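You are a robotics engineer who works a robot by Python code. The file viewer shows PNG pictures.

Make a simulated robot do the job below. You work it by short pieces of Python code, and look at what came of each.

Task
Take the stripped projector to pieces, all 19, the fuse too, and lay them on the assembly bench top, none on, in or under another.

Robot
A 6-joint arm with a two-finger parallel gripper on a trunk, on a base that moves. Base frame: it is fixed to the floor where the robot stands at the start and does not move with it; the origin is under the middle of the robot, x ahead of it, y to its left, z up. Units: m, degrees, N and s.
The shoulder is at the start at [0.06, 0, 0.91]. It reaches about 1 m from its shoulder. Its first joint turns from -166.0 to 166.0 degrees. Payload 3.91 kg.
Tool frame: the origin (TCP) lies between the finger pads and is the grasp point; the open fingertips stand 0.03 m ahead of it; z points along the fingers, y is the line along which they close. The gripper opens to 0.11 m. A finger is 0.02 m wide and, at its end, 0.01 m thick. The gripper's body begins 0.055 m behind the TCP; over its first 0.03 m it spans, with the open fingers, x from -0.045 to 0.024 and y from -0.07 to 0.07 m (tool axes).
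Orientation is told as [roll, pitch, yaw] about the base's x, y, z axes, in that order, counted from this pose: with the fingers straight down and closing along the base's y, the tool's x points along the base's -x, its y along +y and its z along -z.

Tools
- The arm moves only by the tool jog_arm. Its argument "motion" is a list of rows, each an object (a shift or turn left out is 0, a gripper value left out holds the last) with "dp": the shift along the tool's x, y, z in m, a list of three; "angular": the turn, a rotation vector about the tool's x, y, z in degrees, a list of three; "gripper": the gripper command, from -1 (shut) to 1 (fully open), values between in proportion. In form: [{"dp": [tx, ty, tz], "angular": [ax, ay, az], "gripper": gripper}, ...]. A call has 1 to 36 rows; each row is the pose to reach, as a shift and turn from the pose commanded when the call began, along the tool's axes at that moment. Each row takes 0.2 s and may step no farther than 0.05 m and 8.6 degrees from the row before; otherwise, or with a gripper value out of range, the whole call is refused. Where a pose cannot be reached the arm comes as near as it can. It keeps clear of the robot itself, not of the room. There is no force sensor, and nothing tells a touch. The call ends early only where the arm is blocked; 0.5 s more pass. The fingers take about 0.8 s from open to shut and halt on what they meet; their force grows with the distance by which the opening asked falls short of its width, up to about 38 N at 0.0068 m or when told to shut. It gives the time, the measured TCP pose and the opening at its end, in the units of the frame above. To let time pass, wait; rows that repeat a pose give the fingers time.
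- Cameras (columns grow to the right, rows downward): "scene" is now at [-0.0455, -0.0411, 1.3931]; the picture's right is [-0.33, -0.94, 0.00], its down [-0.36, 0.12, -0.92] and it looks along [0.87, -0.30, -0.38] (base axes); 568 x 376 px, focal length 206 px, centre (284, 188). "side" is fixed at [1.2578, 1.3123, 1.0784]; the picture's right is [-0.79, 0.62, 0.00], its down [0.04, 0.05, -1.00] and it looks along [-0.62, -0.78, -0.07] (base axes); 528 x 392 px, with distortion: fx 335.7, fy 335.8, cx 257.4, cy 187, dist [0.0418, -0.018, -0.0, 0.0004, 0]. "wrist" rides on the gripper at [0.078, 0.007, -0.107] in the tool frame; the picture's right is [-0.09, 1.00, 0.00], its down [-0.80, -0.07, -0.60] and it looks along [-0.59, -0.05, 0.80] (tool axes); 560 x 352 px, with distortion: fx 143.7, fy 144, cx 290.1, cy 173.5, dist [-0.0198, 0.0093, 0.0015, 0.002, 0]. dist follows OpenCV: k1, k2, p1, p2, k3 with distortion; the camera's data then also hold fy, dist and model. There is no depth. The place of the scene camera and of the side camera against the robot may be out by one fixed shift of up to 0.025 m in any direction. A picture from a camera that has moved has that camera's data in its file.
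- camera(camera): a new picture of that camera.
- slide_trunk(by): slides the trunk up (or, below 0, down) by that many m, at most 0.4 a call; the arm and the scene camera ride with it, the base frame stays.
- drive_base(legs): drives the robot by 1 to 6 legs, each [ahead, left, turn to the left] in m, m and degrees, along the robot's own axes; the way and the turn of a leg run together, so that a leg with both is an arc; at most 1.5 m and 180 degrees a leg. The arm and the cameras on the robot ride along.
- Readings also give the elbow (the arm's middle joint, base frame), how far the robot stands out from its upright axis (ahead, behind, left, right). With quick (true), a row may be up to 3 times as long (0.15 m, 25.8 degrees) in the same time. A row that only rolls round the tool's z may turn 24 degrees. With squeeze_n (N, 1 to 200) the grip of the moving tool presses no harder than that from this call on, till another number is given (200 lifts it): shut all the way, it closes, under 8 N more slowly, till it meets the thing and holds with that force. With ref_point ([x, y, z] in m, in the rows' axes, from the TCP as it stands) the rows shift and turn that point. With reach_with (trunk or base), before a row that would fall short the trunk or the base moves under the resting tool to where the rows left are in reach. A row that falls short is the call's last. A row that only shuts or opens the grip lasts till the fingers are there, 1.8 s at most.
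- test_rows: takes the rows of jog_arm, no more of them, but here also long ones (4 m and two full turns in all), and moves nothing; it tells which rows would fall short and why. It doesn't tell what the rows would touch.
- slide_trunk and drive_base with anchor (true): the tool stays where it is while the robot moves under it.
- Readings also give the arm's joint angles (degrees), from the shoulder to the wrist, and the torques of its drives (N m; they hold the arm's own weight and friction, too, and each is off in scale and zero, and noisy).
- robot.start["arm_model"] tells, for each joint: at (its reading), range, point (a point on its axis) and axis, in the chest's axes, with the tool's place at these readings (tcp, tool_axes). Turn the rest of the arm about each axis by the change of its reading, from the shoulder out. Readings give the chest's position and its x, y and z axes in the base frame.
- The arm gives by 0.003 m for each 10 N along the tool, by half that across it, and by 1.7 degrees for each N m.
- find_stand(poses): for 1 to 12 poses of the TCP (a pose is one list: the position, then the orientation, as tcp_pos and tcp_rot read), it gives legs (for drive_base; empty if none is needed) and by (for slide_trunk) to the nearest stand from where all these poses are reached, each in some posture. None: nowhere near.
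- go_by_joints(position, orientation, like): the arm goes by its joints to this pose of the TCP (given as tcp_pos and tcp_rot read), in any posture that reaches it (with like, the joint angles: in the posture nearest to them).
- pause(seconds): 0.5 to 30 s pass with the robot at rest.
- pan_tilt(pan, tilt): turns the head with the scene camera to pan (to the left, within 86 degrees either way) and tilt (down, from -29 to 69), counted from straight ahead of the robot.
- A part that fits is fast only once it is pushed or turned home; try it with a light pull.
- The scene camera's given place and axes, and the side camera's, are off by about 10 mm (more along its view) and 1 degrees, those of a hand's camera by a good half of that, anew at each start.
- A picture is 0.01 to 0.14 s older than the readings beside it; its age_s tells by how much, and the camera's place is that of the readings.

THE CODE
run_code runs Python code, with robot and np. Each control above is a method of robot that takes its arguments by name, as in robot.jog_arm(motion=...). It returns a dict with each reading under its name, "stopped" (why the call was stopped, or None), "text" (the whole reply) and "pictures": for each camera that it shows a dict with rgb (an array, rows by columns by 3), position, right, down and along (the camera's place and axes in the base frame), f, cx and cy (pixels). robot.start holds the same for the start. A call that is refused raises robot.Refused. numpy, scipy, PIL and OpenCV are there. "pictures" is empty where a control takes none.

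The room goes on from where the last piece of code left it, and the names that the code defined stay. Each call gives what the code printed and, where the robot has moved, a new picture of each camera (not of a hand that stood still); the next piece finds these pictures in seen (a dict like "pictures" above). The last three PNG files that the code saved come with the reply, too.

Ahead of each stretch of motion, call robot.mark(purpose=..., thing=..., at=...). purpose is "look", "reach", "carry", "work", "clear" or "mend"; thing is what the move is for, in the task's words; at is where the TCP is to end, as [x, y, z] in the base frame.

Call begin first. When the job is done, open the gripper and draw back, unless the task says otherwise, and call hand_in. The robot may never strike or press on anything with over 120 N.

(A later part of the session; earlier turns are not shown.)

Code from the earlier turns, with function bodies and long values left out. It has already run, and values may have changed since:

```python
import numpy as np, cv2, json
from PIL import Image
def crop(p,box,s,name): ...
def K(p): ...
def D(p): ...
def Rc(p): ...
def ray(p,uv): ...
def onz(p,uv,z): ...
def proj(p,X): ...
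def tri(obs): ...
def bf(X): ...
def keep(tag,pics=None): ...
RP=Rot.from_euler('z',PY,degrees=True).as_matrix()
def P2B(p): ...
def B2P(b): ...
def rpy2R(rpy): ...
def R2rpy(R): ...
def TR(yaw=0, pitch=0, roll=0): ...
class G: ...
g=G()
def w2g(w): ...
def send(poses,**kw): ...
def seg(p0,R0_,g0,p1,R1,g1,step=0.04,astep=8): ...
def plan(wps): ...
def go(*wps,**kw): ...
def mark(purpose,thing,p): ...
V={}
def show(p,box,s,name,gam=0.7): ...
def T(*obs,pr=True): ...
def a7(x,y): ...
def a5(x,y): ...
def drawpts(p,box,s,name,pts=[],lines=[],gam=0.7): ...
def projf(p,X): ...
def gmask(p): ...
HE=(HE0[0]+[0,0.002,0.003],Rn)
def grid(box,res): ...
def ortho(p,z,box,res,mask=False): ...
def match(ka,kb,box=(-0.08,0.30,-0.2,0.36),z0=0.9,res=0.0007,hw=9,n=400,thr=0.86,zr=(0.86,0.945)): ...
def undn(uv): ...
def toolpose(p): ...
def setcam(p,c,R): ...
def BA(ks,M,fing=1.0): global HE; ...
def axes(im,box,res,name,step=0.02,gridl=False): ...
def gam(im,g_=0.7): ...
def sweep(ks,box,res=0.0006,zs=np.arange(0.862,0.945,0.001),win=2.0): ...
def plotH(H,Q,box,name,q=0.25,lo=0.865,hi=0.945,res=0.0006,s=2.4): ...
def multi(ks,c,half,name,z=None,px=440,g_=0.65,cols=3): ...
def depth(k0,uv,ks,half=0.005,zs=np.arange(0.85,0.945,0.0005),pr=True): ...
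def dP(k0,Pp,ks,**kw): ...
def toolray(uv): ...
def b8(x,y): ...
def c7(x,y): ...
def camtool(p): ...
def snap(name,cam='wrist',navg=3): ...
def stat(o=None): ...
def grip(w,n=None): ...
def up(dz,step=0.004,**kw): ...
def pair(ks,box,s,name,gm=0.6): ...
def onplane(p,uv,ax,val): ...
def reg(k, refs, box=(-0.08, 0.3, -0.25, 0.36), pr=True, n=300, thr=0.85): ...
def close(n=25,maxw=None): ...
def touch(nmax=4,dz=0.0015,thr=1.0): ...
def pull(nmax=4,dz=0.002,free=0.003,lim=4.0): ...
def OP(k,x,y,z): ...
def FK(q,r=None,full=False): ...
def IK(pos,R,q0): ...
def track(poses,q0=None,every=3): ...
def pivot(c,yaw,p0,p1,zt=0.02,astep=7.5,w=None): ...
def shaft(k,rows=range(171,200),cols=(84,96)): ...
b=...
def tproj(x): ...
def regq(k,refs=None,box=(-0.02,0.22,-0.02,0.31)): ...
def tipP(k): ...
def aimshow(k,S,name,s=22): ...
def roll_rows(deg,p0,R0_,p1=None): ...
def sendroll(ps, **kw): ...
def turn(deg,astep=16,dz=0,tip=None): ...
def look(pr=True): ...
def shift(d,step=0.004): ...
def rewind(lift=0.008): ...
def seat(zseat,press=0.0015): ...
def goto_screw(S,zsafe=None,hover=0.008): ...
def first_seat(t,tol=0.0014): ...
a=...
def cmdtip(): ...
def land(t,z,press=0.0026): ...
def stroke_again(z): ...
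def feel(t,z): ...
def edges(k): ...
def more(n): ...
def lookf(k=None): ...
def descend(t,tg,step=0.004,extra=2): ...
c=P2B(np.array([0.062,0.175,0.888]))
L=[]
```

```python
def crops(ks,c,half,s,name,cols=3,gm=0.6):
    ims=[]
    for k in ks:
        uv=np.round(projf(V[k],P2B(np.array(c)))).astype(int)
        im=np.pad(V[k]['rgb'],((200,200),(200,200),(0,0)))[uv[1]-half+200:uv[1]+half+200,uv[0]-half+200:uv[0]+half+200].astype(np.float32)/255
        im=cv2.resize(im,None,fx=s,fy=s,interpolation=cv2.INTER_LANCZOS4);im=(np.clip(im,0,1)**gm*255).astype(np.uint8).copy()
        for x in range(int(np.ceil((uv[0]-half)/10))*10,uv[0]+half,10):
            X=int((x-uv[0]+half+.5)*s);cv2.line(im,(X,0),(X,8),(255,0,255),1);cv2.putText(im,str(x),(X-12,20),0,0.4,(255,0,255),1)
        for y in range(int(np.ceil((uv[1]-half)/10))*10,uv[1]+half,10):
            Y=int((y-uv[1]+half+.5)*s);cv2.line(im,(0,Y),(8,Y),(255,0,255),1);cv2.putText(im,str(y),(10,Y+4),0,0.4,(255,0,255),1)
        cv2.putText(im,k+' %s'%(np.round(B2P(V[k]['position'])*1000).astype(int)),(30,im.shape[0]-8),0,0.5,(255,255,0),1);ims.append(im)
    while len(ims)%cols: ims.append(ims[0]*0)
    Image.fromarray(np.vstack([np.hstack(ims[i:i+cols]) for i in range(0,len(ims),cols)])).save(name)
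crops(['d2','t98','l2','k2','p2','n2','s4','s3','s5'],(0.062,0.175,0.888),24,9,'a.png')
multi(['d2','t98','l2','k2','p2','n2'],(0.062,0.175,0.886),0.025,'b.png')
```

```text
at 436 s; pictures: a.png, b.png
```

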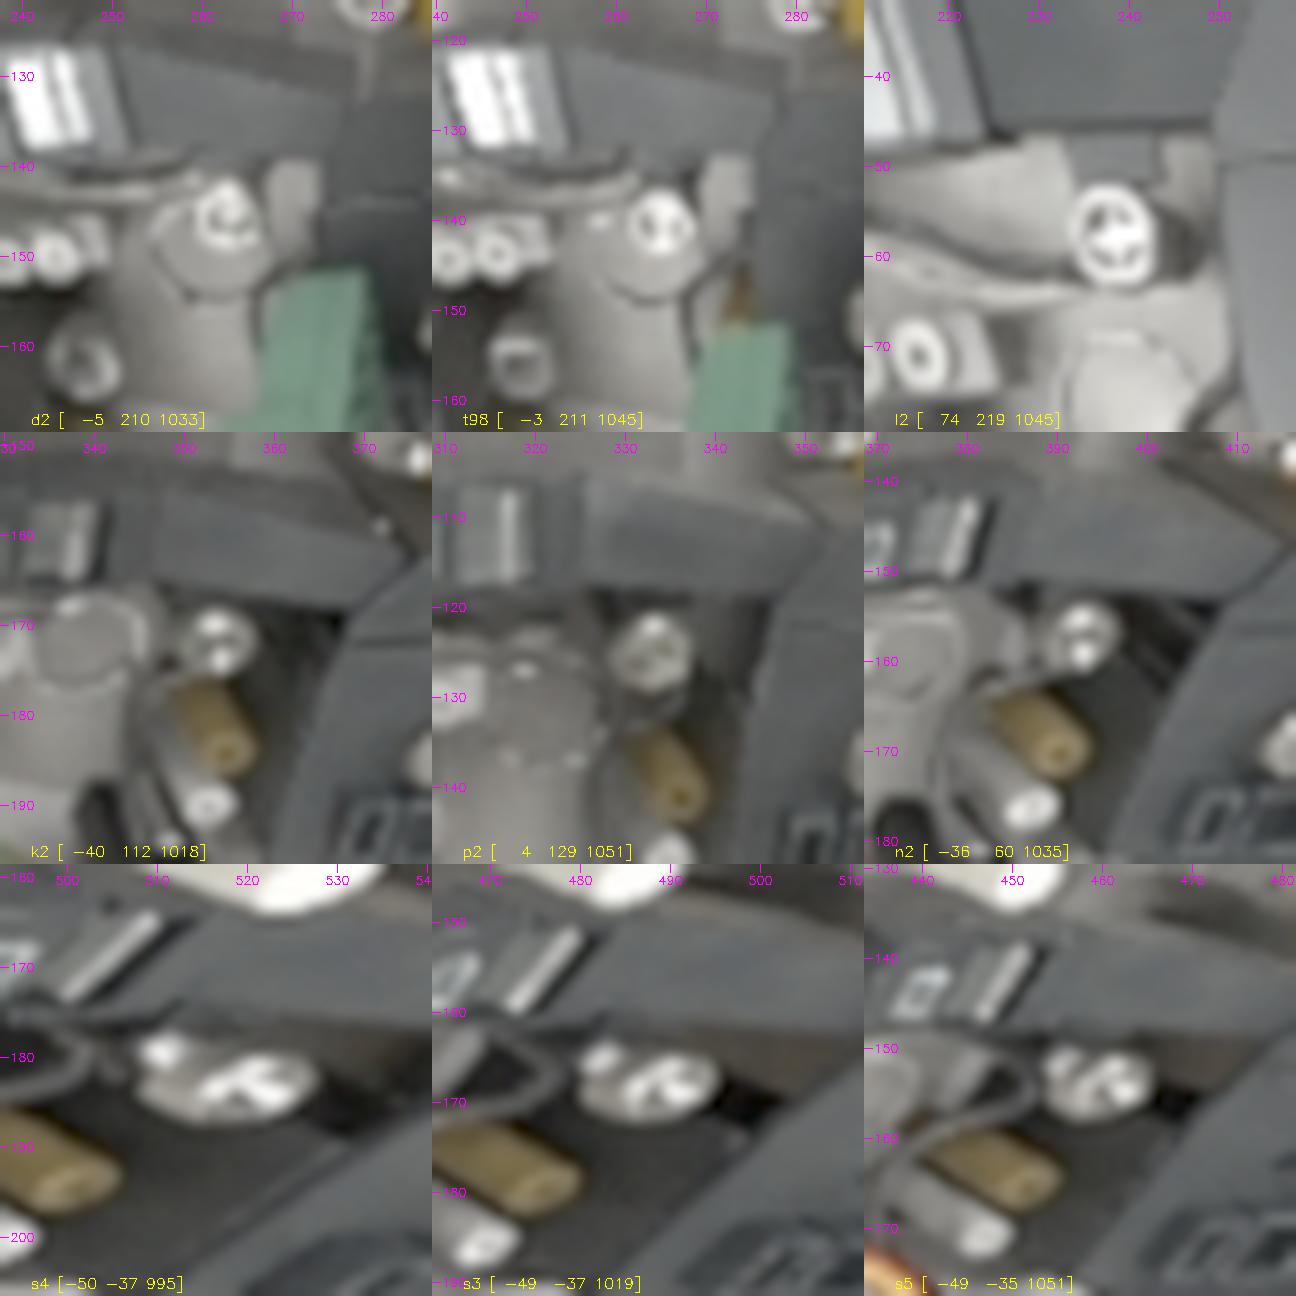

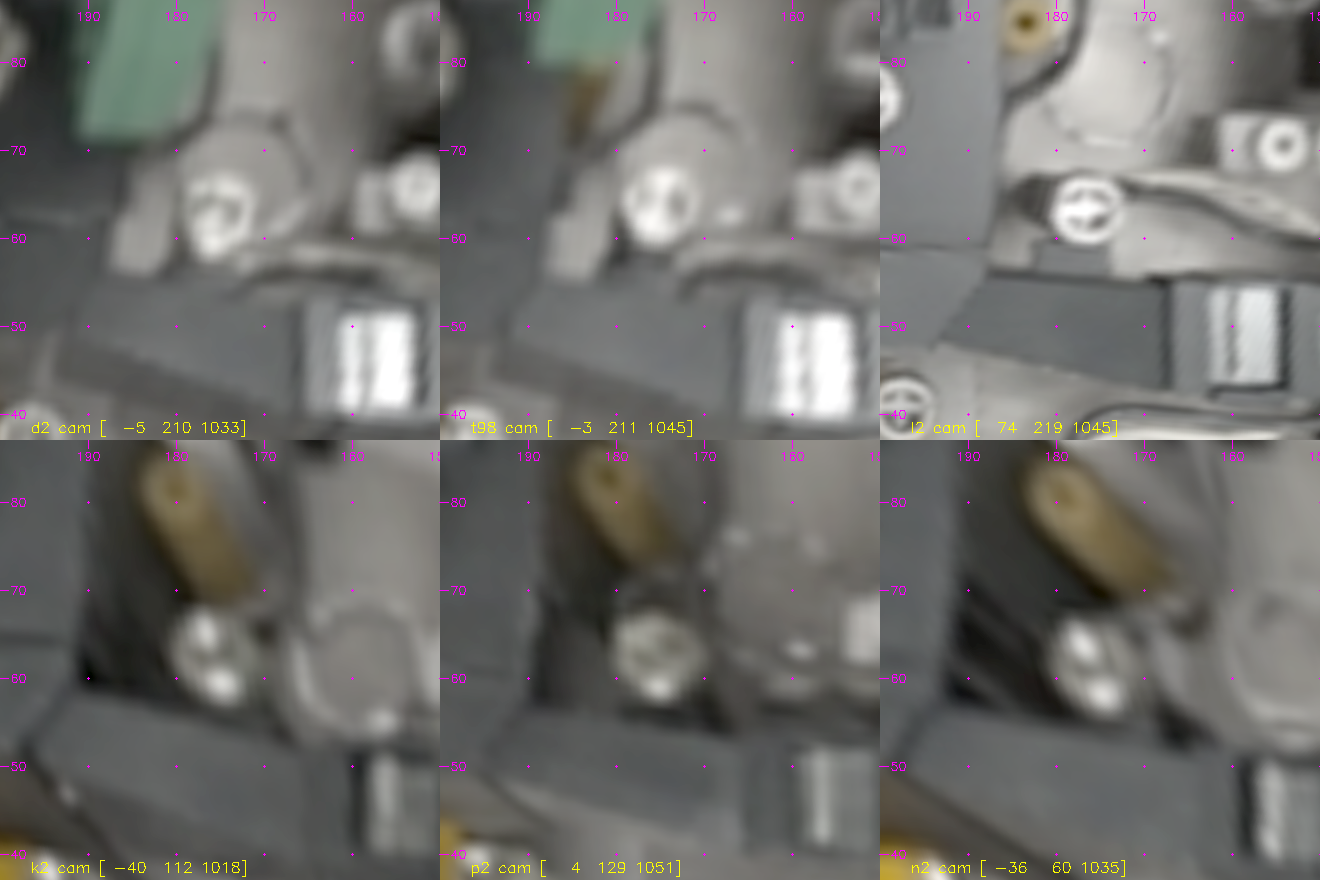

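```python
def tcp_for(Ps,R,off): # TCP (P frame) that puts the tool point off at Ps
    return B2P(P2B(np.array(Ps,float))-R@np.array(off,float))
def tipP(k,off):
    t,R=camtool(V[k]);return B2P(t+R@np.array(off,float))
Rt=TR(100,-22);off=(-0.003,0,0.030)
S=np.array([0.0623,0.1753,0.885])
tg=tcp_for(S,Rt,off);print(tg)
mark('mend','duct screw',tg)
go({'p':tg+[0.001,0.002,0.014],'R':Rt,'w':0.0135,'step':0.01,'astep':7})
t=lookf();print(tipP(g.k,off))
crops([g.k],(0.062,0.175,0.888),40,9,'a.png',cols=1)
```

```text
[0.0647 0.1615 0.9117]
t 437.8 P [ 62.7 163.  925. ] err [-3.1 -0.5 -0.7] rot [0.1, -22.1, 66.2] w 0.014 tq [-0.62, -20.61, -0.1, -5.93, -0.35, 0.03, -0.2] j [-24.4, 39.5, 0.0, 86.9, 27.8, 48.2, -84.7] cz 1.0302
   t105 tcp [ 63.7 161.3 924.2] cmd [ 65.7 163.5 925.7]
[0.0612 0.1751 0.8976]
at 438 s; pictures: scene, wrist, side, a.png
```

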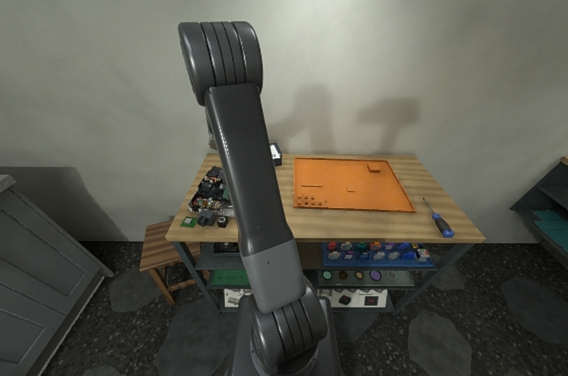

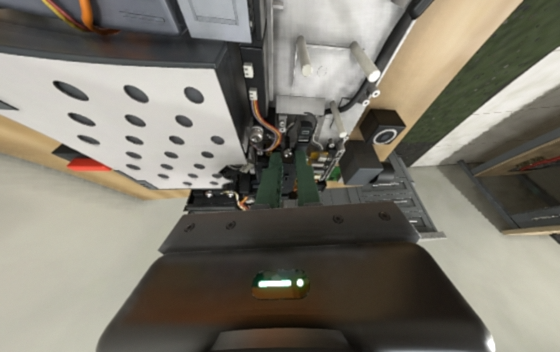

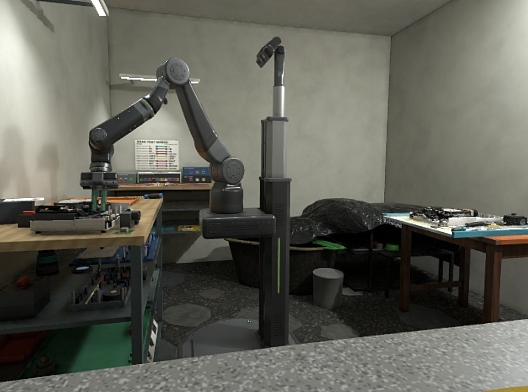

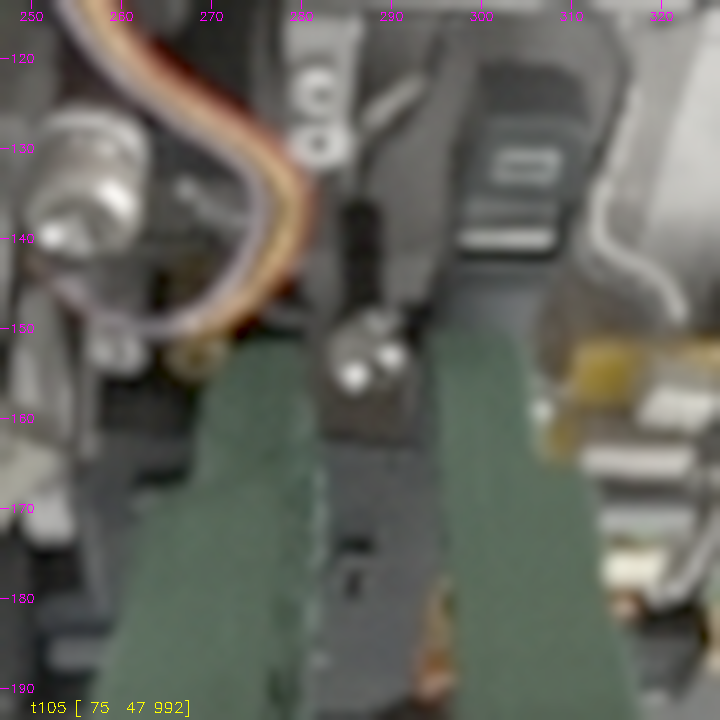

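```python
tp=tipP(g.k,off)
descend(tp,(0.0622,0.1750,0.8850),extra=2)
t=lookf();print(tipP(g.k,off)*1000)
crops([g.k],(0.062,0.175,0.888),40,9,'a.png',cols=1)
```

```text
t 438.8 P [ 64.1 161.4 916.3] err [-2.6 -1.9  3.2] rot [0.1, -22.2, 66.2] w 0.0141 tq [1.27, -15.44, 0.05, -2.52, -1.06, -0.21, -0.32] j [-24.2, 40.6, 0.0, 86.8, 28.4, 47.3, -85.7] cz 1.0305
   t106 tcp [ 64.8 161.7 915. ] cmd [ 66.7 163.3 913.1]
[ 62.4007 175.6162 888.3376]
at 439 s; pictures: scene, wrist, side, a.png
```

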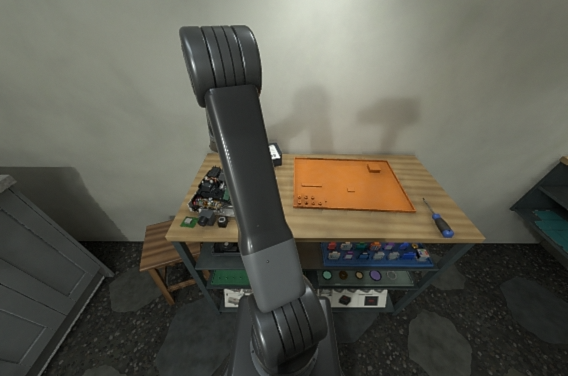

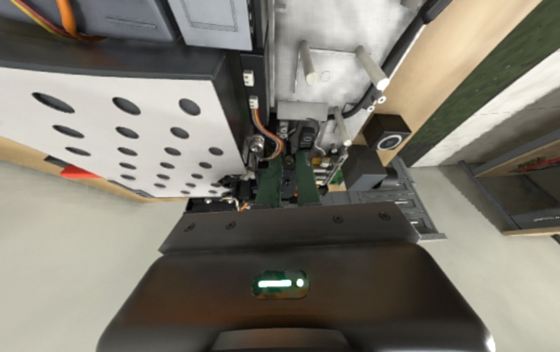

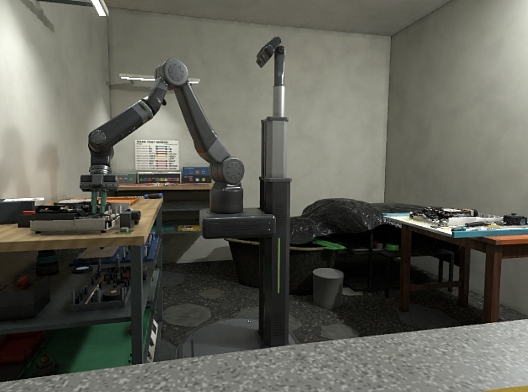

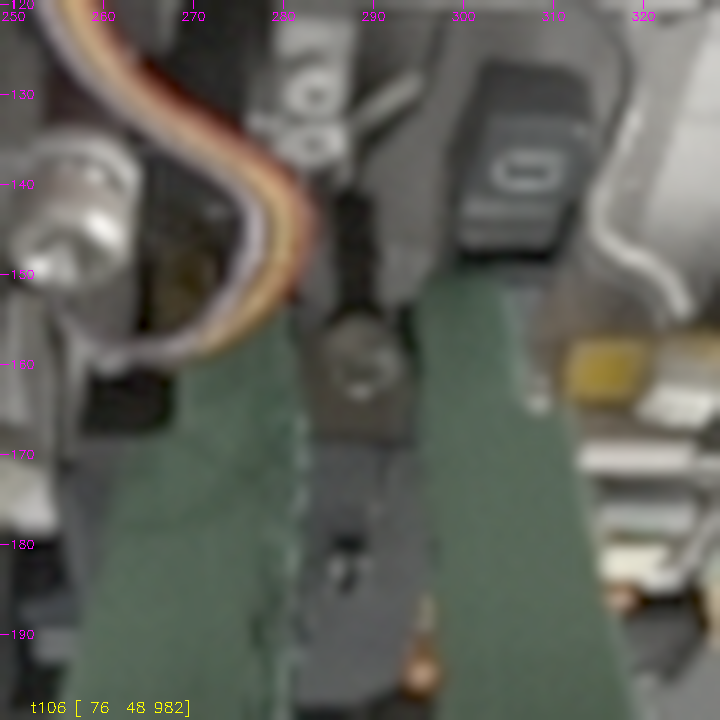

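```python
up(0.004)
t=lookf();print(tipP(g.k,off)*1000)
crops(['s3','s4','s5'],(0.031,-0.045,0.860),16,13,'a.png')
crops(['t105','t106',g.k],(0.0895,0.1217,0.918),16,13,'b.png')
crops(['t105','t106',g.k],(0.0623,0.1753,0.888),16,13,'c.png')
```

```text
t 439.3 P [ 64.2 161.2 916.6] err [-2.5 -2.2 -0.5] rot [0.2, -22.2, 66.1] w 0.014 tq [-0.81, -20.6, -0.27, -5.33, -0.44, 0.04, -0.23] j [-24.2, 40.5, 0.0, 86.8, 28.3, 47.4, -85.5] cz 1.0301
   t107 tcp [ 64.9 161.5 915.2] cmd [ 66.7 163.3 917.1]
[ 62.4616 175.3365 888.5201]
at 439 s; pictures: scene, wrist, side, a.png, b.png, c.png
```

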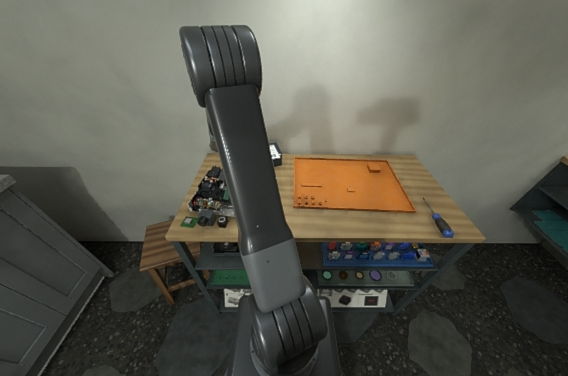

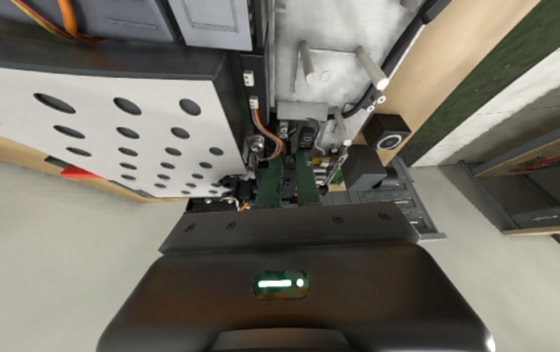

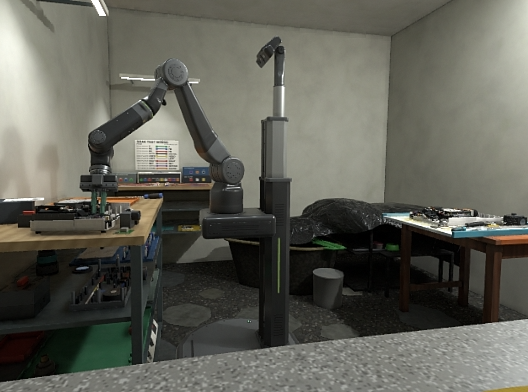

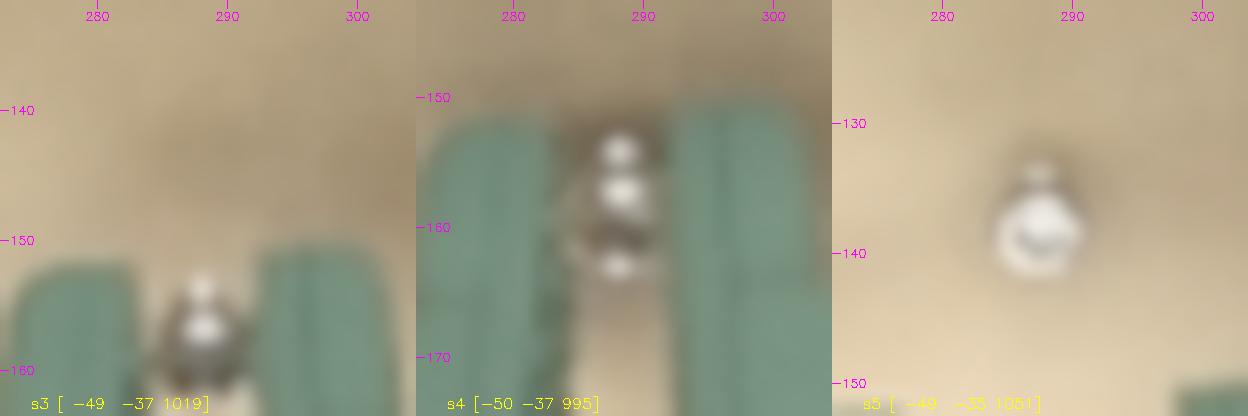

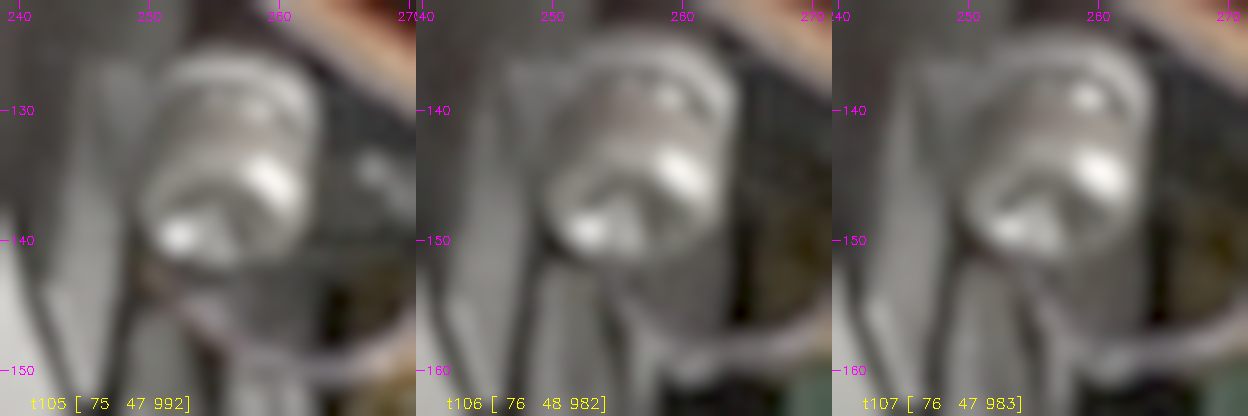

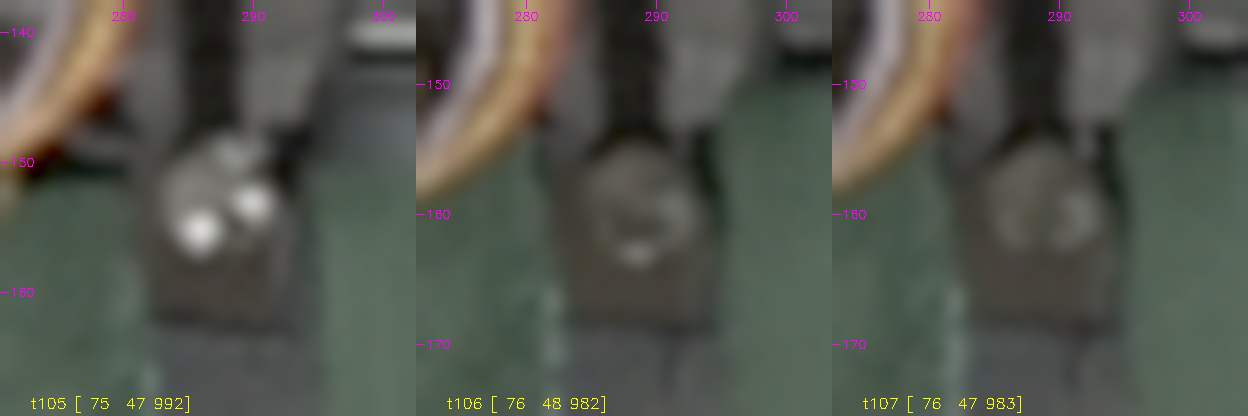

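```python
def zat(k,uv,S,dr):
    o=B2P(V[k]['position']);d=ray(V[k],uv)@RP;h=np.linalg.norm(np.array(S[:2])-o[:2])+dr
    return ((o+d*h/np.linalg.norm(d[:2]))*1000).round(1)
D=(0.0623,0.1753);Sps=(0.0895,0.1217)
print('duct2 t106 bottom near',zat('t106',(288,154.2),D,-0.004),'top far',zat('t106',(288.5,163.8),D,0.003))
print('duct2 t105 bottom near',zat('t105',(287.5,148.0),D,-0.004),'top far',zat('t105',(287,157.5),D,0.003))
print('duct2 t101 bottom near',zat('t101',(289,159.2),D,-0.004),'top far',zat('t101',(289,168),D,0.003))
print('psu t106 ring',zat('t106',(259,134.7),Sps,-0.0045),'head bottom',zat('t106',(258.5,137.3),Sps,-0.004),'fillet',zat('t106',(257,143.5),Sps,-0.0037),'top far',zat('t106',(254.5,152),Sps,0.003))
def overlay(k,c,half,s,lines,gm=0.6):
    uv=np.round(projf(V[k],P2B(np.array(c)))).astype(int)
    im=np.pad(V[k]['rgb'],((200,200),(200,200),(0,0)))[uv[1]-half+200:uv[1]+half+200,uv[0]-half+200:uv[0]+half+200].astype(np.float32)/255
    im=cv2.resize(im,None,fx=s,fy=s,interpolation=cv2.INTER_LANCZOS4);im=(np.clip(im,0,1)**gm*255).astype(np.uint8).copy()
    for pts,col in lines:
        q=np.array([(np.array(projf(V[k],P2B(np.array(p,float))))-uv+half+0.5)*s for p in pts]).round().astype(np.int32)
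        cv2.polylines(im,[q],False,col,1)
    cv2.putText(im,k,(5,im.shape[0]-8),0,0.5,(255,255,0),1);return im
def circ(c,r,z): return [(c[0]+r*np.cos(a),c[1]+r*np.sin(a),z) for a in np.linspace(0,2*np.pi,25)]
L1=[(circ(D,0.004,0.8860),(255,0,0)),(circ(D,0.004,0.8890),(0,255,0)),(circ(D,0.0028,0.8905),(0,255,255))]
L2=[(circ(Sps,0.004,0.9155),(255,0,0)),(circ(Sps,0.004,0.9185),(0,255,0)),(circ(Sps,0.0028,0.9200),(0,255,255))]
a=np.hstack([overlay(k,(*D,0.888),12,17,L1) for k in['t105','t104','t98']])
b=np.hstack([overlay(k,(*Sps,0.918),12,17,L2) for k in['t106','t104','t98']])
Image.fromarray(np.vstack([a,b])).save('a.png')
```

```text
Traceback (most recent call last):
  File "code107", line 5, in <module>
    print('duct2 t106 bottom near',zat('t106',(288,154.2),D,-0.004),'top far',zat('t106',(288.5,163.8),D,0.003))
                                   ~~~^^^^^^^^^^^^^^^^^^^^^^^^^^^^^
  File "code107", line 2, in zat
    o=B2P(V[k]['position']);d=ray(V[k],uv)@RP;h=np.linalg.norm(np.array(S[:2])-o[:2])+dr
                              ~~~^^^^^^^^^
  File "code2", line 10, in ray
    n=cv2.undistortPointsIter(np.array([[uv]],float),K(p),D(p),None,None,(3,50,1e-9))[0,0]
                                                          ~^^^
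TypeError: 'tuple' object is not callable
at 439 s; pictures: none, as the robot has not moved
```

```python
import linecache
src=linecache.getlines('code2')
print([l for l in src if l.startswith('D') or l.startswith('def D') or 'D=' in l or l.startswith('K') or l.startswith('def K')])
for l in src:
    if l.startswith('def D(') or l.startswith('D='): exec(l,globals())
print(D(V['t106']))
DS=(0.0623,0.1753);Sps=(0.0895,0.1217)
print('duct2 t106 bottom near',zat('t106',(288,154.2),DS,-0.004),'top far',zat('t106',(288.5,163.8),DS,0.003))
print('duct2 t105 bottom near',zat('t105',(287.5,148.0),DS,-0.004),'top far',zat('t105',(287,157.5),DS,0.003))
print('duct2 t101 bottom near',zat('t101',(289,159.2),DS,-0.004),'top far',zat('t101',(289,168),DS,0.003))
print('psu t106 ring',zat('t106',(259,134.7),Sps,-0.0045),'head bottom',zat('t106',(258.5,137.3),Sps,-0.004),'fillet',zat('t106',(257,143.5),Sps,-0.0037),'top far',zat('t106',(254.5,152),Sps,0.003))
def overlay(k,c,half,s,lines,gm=0.6):
    uv=np.round(projf(V[k],P2B(np.array(c)))).astype(int)
    im=np.pad(V[k]['rgb'],((200,200),(200,200),(0,0)))[uv[1]-half+200:uv[1]+half+200,uv[0]-half+200:uv[0]+half+200].astype(np.float32)/255
    im=cv2.resize(im,None,fx=s,fy=s,interpolation=cv2.INTER_LANCZOS4);im=(np.clip(im,0,1)**gm*255).astype(np.uint8).copy()
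    for pts,col in lines:
        q=np.array([(np.array(projf(V[k],P2B(np.array(p,float))))-uv+half+0.5)*s for p in pts]).round().astype(np.int32)
        cv2.polylines(im,[q],False,col,1)
    cv2.putText(im,k,(5,im.shape[0]-8),0,0.5,(255,255,0),1);return im
def circ(c,r,z): return [(c[0]+r*np.cos(a),c[1]+r*np.sin(a),z) for a in np.linspace(0,2*np.pi,25)]
def headl(c,zt): return [(circ(c,0.004,zt-0.0045),(255,0,0)),(circ(c,0.004,zt-0.0015),(0,255,0)),(circ(c,0.0028,zt),(0,255,255))]
ia=np.hstack([overlay(k,(*DS,0.888),12,17,headl(DS,0.8905)) for k in['t105','t104','t98']])
ib=np.hstack([overlay(k,(*Sps,0.918),12,17,headl(Sps,0.920)) for k in['t106','t104','t98']])
Image.fromarray(np.vstack([ia,ib])).save('a.png')
```

```text
['def K(p):\n', "def D(p): return np.array(p.get('dist',np.zeros(5)),float)\n"]
[-0.0198  0.0093  0.0015  0.002   0.    ]
duct2 t106 bottom near [ 62.9 171.3 882.6] top far [ 62.1 178.3 890.6]
duct2 t105 bottom near [ 62.  171.3 882.6] top far [ 62.3 178.3 890.7]
duct2 t101 bottom near [ 61.5 171.4 884.9] top far [ 62.2 178.3 891.9]
psu t106 ring [ 87.5 117.5 910. ] head bottom [ 87.8 117.9 911.9] fillet [ 88.4 118.1 917.2] top far [ 90.5 124.6 919. ]
at 439 s; pictures: a.png
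```

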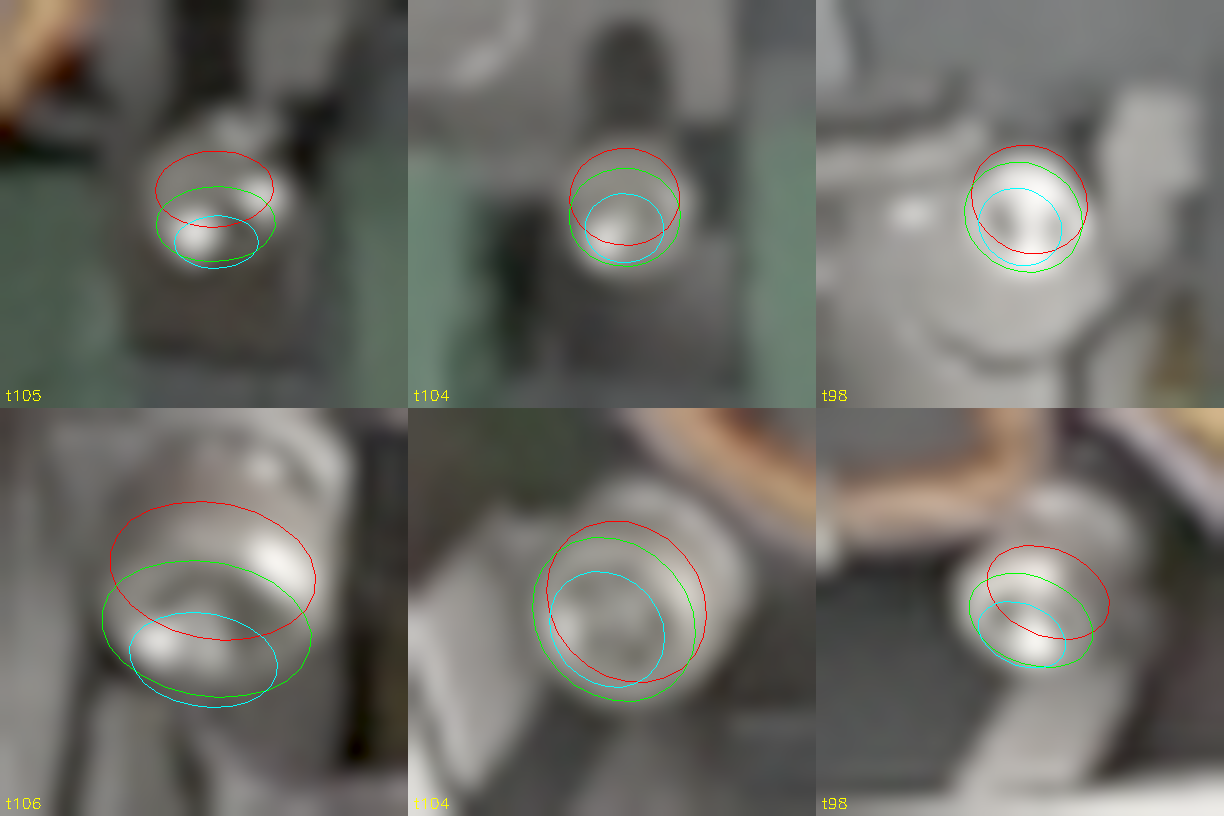

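```python
print([(k,round(V[k]['w']*1000)) for k in V if 'w' in V[k] and V[k]['w']>0.045])
def fingerface(k,side,res=0.00012):
    p=V[k];t_,R_=camtool(p);w=p['w']/2*side
    xs=np.arange(-0.025,0.025,res);zs=np.arange(-0.01,0.04,res)
    X,Z=np.meshgrid(xs,zs);Pt=np.stack([X,np.full_like(X,w),Z],-1).reshape(-1,3)@R_.T+t_
    pc=(Pt-np.array(p['position']))@Rc(p)
    uv=cv2.projectPoints(pc.reshape(-1,1,3),np.zeros(3),np.zeros(3),K(p),D(p))[0].reshape(X.shape+(2,)).astype(np.float32)
    im=gam(cv2.remap(p['rgb'],uv[...,0],uv[...,1],cv2.INTER_CUBIC),0.6).copy()
    for x in(-0.01,0,0.01): cv2.line(im,(int((x+0.025)/res),0),(int((x+0.025)/res),im.shape[0]),(255,0,255),1)
    for z in(0,0.02,0.03): cv2.line(im,(0,int((z+0.01)/res)),(im.shape[1],int((z+0.01)/res)),(255,0,255),1)
    return im
ks=sorted([k for k in V if 'w' in V[k]],key=lambda k:-V[k]['w'])[:3]
Image.fromarray(np.vstack([np.hstack([fingerface(k,s_) for k in ks]) for s_ in(-1,1)])).save('a.png')
show(V[ks[0]],(200,120,380,220),7,'b.png')
```

```text
[('w1', 110), ('w2', 110), ('w2b', 110), ('w3', 110), ('w4', 110), ('w5', 110), ('n1', 54), ('n2', 47), ('n3', 47), ('n4', 47), ('v1', 59), ('v2', 59), ('v14', 48)]
at 439 s; pictures: a.png, b.png
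```

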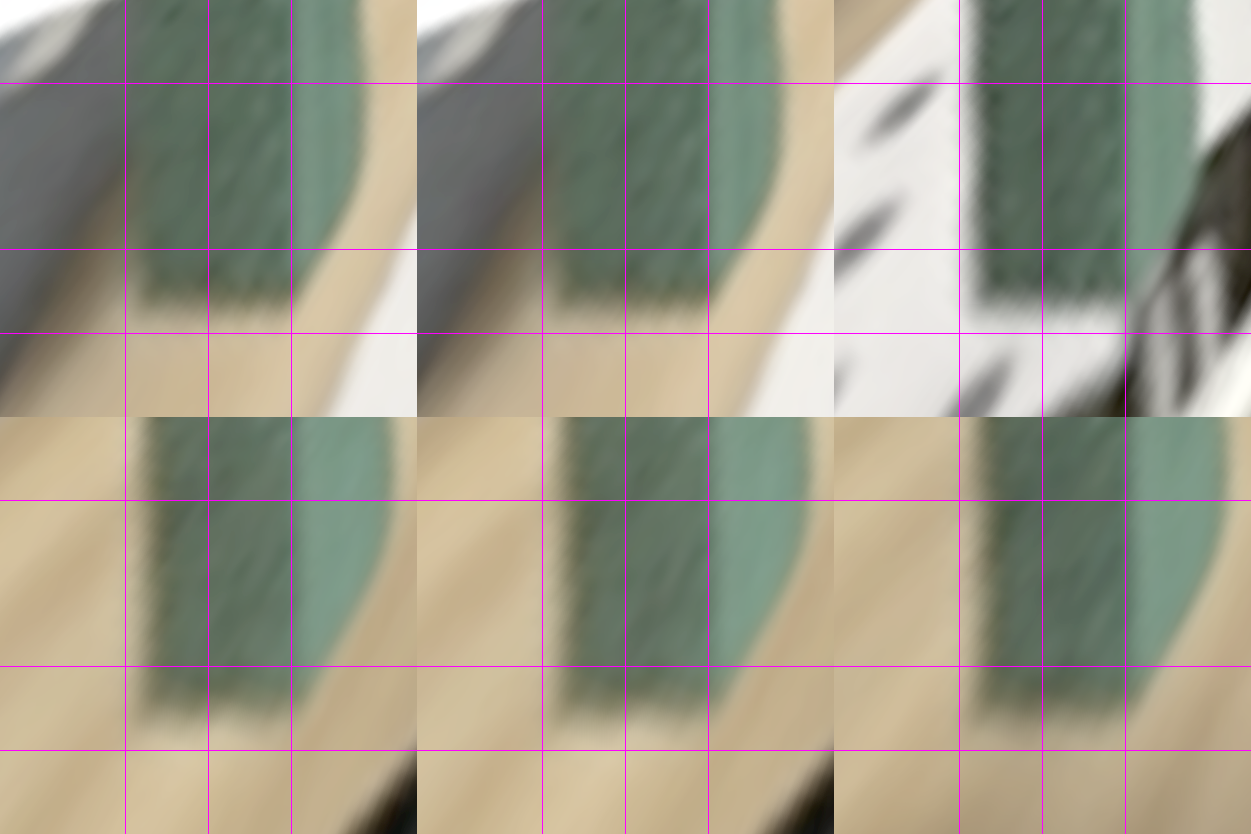

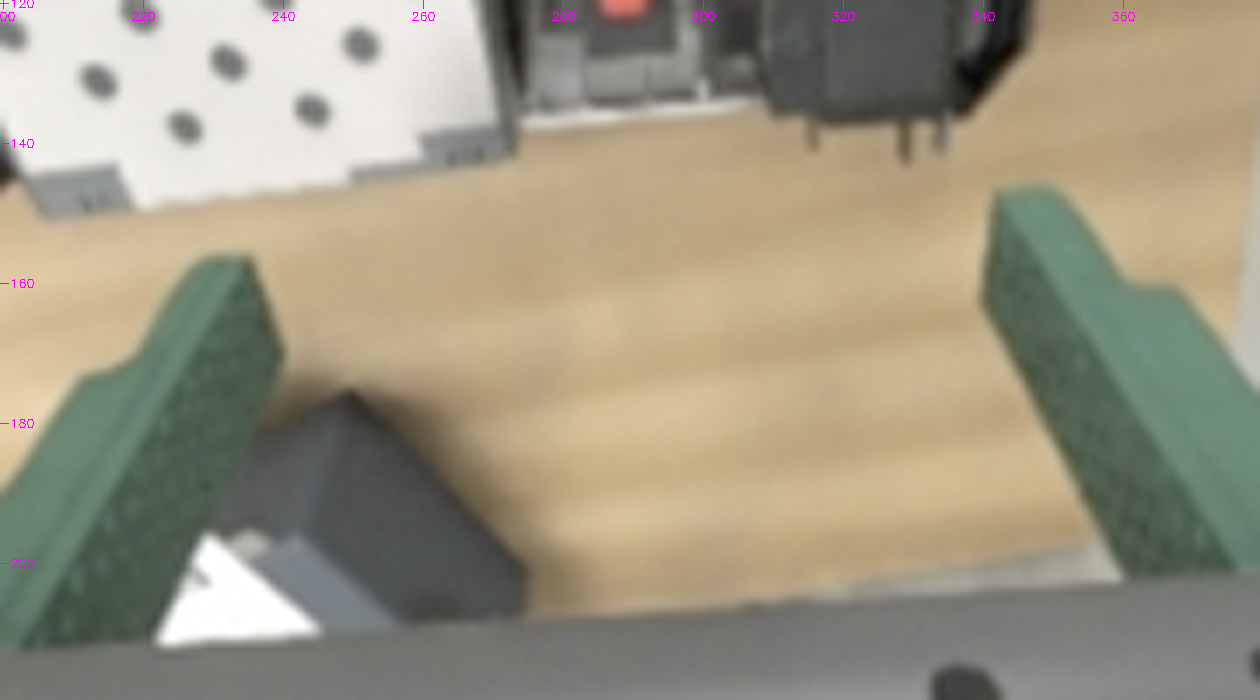

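```python
print(HE[0])
for k in ['d1','d2','d3','d4','t98','s1','s2','s3','s4','s5','t99','t100','t101','t102','t103']:
    p=V[k];r=p.get('r',{})
    print(k,r.get('time_s'),'w',p['w'],'cam-tcp',(B2P(camtool(p)[0])*1000).round(1),'read',(B2P(p['tcp'])*1000).round(1),'cmd',(B2P(p['cmd'][0])*1000).round(1) if 'cmd' in p else None,r.get('joint torques'))
crops(['d1','d2','d3','d4','t98','s1'],(0.074,0.2025,0.897),22,10,'a.png')
import re
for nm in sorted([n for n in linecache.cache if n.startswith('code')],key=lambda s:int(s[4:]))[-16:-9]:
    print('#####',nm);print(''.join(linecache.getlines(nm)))
```

```text
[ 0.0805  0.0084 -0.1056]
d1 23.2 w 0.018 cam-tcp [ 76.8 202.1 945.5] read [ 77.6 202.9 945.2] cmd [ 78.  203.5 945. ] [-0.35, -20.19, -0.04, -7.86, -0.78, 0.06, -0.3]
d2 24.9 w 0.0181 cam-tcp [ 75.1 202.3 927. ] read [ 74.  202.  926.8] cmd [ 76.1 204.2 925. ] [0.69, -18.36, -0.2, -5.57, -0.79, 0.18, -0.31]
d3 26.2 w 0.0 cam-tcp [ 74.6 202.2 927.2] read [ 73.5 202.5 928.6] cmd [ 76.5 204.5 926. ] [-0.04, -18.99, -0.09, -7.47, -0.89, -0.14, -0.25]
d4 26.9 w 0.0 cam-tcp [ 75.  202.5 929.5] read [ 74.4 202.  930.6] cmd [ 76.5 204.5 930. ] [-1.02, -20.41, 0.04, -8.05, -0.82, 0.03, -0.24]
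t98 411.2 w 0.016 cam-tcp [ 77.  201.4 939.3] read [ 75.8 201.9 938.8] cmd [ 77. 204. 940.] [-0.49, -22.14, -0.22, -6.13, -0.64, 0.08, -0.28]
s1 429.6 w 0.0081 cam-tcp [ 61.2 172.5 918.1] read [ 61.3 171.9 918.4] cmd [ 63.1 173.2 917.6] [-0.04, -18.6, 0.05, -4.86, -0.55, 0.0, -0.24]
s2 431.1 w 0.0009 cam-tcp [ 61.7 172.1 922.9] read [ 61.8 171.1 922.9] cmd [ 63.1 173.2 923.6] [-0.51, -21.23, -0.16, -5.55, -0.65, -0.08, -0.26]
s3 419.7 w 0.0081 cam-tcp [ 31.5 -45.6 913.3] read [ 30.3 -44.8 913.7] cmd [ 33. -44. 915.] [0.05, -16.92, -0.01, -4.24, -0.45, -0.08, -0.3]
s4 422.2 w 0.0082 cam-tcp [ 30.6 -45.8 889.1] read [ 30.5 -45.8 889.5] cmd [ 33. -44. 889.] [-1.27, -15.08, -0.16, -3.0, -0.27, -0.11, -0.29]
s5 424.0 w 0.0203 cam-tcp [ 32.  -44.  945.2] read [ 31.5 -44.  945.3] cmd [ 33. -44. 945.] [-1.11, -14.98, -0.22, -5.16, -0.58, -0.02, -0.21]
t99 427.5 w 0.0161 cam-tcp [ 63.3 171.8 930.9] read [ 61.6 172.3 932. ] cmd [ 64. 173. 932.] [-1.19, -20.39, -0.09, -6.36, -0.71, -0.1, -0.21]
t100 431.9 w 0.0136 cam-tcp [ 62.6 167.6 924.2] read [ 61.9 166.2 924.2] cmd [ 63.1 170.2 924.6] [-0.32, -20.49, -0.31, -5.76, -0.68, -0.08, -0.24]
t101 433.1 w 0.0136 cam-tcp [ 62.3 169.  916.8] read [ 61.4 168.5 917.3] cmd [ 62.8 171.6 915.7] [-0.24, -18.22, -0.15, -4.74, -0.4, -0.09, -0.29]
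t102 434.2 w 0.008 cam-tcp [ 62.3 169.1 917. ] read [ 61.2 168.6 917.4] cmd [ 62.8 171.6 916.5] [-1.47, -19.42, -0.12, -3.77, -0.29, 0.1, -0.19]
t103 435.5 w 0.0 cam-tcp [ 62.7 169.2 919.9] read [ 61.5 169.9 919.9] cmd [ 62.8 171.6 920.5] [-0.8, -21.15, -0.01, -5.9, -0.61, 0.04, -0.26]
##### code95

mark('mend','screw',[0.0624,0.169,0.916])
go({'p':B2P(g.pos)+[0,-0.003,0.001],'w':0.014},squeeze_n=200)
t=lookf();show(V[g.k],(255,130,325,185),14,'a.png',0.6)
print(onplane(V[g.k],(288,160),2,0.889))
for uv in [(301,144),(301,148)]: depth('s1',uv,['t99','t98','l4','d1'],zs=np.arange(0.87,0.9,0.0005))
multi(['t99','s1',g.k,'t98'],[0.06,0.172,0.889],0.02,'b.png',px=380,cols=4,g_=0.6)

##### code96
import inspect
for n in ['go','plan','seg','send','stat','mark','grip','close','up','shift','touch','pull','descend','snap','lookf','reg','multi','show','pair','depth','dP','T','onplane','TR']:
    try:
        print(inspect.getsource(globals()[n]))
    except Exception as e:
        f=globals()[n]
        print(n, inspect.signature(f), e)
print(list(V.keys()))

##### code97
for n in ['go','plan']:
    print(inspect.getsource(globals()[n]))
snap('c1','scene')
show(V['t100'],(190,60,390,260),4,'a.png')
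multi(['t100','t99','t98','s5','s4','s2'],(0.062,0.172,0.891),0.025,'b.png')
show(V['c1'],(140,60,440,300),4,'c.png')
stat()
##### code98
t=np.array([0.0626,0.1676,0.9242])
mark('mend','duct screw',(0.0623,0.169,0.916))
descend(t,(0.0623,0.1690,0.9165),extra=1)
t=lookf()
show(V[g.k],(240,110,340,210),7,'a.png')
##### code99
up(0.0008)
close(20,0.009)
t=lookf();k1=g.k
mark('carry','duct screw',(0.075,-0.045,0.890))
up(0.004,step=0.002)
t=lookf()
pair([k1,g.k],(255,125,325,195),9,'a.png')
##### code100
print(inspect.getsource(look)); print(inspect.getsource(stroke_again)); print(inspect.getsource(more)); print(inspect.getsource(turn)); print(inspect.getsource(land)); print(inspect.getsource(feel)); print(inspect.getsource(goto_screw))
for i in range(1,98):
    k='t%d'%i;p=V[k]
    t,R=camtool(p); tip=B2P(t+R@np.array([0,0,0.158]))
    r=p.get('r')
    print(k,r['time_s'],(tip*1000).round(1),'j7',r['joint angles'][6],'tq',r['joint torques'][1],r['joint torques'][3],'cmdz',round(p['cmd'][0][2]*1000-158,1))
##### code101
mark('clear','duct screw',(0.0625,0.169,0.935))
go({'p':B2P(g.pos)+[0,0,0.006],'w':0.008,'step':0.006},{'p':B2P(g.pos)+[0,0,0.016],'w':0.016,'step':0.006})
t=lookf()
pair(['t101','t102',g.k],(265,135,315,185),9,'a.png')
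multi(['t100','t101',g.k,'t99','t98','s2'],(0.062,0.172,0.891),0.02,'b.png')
at 439 s; pictures: a.png
```

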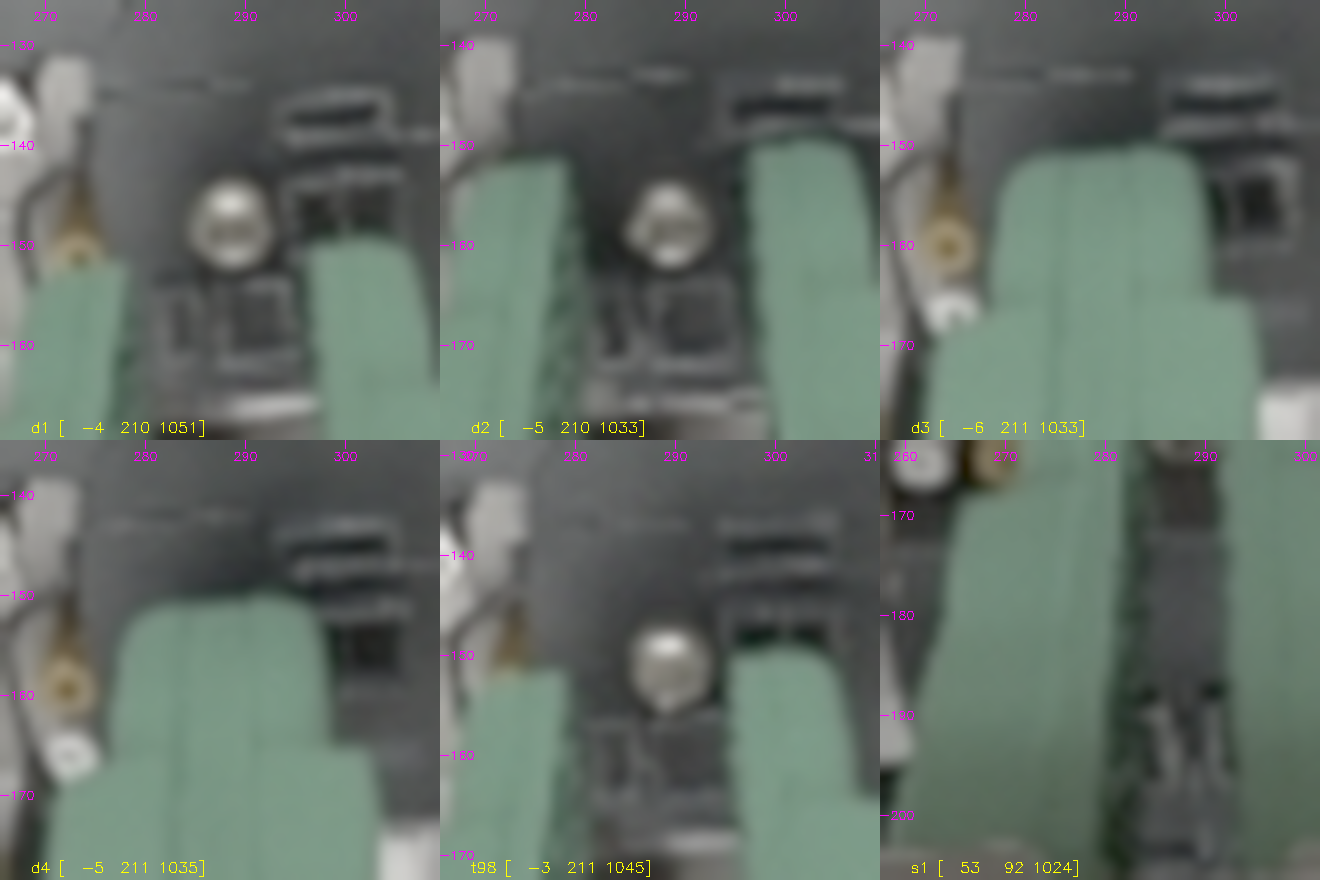

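```python
def blob(k,uv,r=5.5):
    im=V[k]['rgb'].astype(float).mean(2)**0.6
    ys,xs=np.mgrid[int(uv[1])-8:int(uv[1])+9,int(uv[0])-8:int(uv[0])+9]
    I=im[ys,xs];m=np.hypot(xs-uv[0],ys-uv[1])<r;lo=np.percentile(I[m],10);hi=np.percentile(I[m],55)
    w=np.clip((I-lo)/(hi-lo),0,1)*m;return np.array([(w*xs).sum(),(w*ys).sum()])/w.sum()
for k,uv in [('d1',(288.5,147.8)),('d2',(288.3,158)),('t98',(289.3,151.3))]:
    b_=blob(k,uv);print(k,b_.round(2),(onplane(V[k],b_,0,0.0745)*1000).round(1))
for k,uv in [('d1',(264,137.5)),('d2',(262.5,145)),('t98',(265,140))]:
    print(k,(onplane(V[k],uv,0,0.0623)*1000).round(1))
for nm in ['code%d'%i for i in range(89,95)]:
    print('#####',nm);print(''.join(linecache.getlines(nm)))
crops(['d1','t98','s3','s1','t102','s4'],(0.068,0.19,0.893),22,10,'a.png')
pair(['s3','s1','t102'],(273,143,303,178),14,'b.png')
```

```text
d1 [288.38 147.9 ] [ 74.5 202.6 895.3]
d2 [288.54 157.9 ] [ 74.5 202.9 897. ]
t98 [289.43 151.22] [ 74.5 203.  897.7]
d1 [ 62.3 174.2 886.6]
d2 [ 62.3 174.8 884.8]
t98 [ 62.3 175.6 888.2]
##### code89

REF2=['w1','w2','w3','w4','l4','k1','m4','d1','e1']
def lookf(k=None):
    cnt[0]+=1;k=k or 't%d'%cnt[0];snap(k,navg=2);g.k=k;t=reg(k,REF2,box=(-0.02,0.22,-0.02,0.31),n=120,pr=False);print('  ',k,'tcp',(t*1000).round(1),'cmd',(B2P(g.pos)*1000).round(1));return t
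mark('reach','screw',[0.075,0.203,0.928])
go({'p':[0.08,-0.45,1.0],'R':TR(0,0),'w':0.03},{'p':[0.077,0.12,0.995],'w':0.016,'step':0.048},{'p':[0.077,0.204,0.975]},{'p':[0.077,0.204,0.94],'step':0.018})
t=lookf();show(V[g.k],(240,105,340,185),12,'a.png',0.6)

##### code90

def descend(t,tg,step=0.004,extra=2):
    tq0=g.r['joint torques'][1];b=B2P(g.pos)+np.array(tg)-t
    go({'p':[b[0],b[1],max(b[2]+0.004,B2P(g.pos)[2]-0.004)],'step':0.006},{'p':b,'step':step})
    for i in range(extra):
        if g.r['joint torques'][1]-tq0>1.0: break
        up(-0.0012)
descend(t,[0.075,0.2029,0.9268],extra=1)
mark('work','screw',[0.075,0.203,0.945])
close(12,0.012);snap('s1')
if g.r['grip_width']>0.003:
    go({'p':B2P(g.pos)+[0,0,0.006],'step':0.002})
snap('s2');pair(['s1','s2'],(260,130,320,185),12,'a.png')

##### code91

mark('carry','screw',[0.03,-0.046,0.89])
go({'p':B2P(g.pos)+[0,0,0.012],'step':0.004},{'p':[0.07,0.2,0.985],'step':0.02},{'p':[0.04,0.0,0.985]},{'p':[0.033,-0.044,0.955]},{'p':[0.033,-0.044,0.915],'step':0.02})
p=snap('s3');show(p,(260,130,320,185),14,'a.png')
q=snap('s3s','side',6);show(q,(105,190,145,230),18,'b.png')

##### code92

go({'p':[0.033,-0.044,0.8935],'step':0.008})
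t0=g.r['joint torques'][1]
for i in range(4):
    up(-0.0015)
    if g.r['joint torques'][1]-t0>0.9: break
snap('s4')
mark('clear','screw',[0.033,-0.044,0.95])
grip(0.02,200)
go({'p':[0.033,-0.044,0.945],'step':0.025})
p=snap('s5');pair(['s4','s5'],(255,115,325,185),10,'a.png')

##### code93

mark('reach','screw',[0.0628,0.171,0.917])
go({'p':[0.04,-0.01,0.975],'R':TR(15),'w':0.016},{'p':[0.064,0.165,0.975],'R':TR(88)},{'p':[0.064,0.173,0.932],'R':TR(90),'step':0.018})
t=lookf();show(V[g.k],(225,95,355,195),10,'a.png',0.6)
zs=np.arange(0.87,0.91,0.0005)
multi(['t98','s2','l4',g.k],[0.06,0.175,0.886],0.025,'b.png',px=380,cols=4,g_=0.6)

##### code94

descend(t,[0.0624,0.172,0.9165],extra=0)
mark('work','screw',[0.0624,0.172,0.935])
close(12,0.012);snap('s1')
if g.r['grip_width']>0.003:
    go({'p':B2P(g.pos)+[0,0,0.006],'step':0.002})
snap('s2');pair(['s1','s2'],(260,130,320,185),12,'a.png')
at 439 s; pictures: a.png, b.png
```

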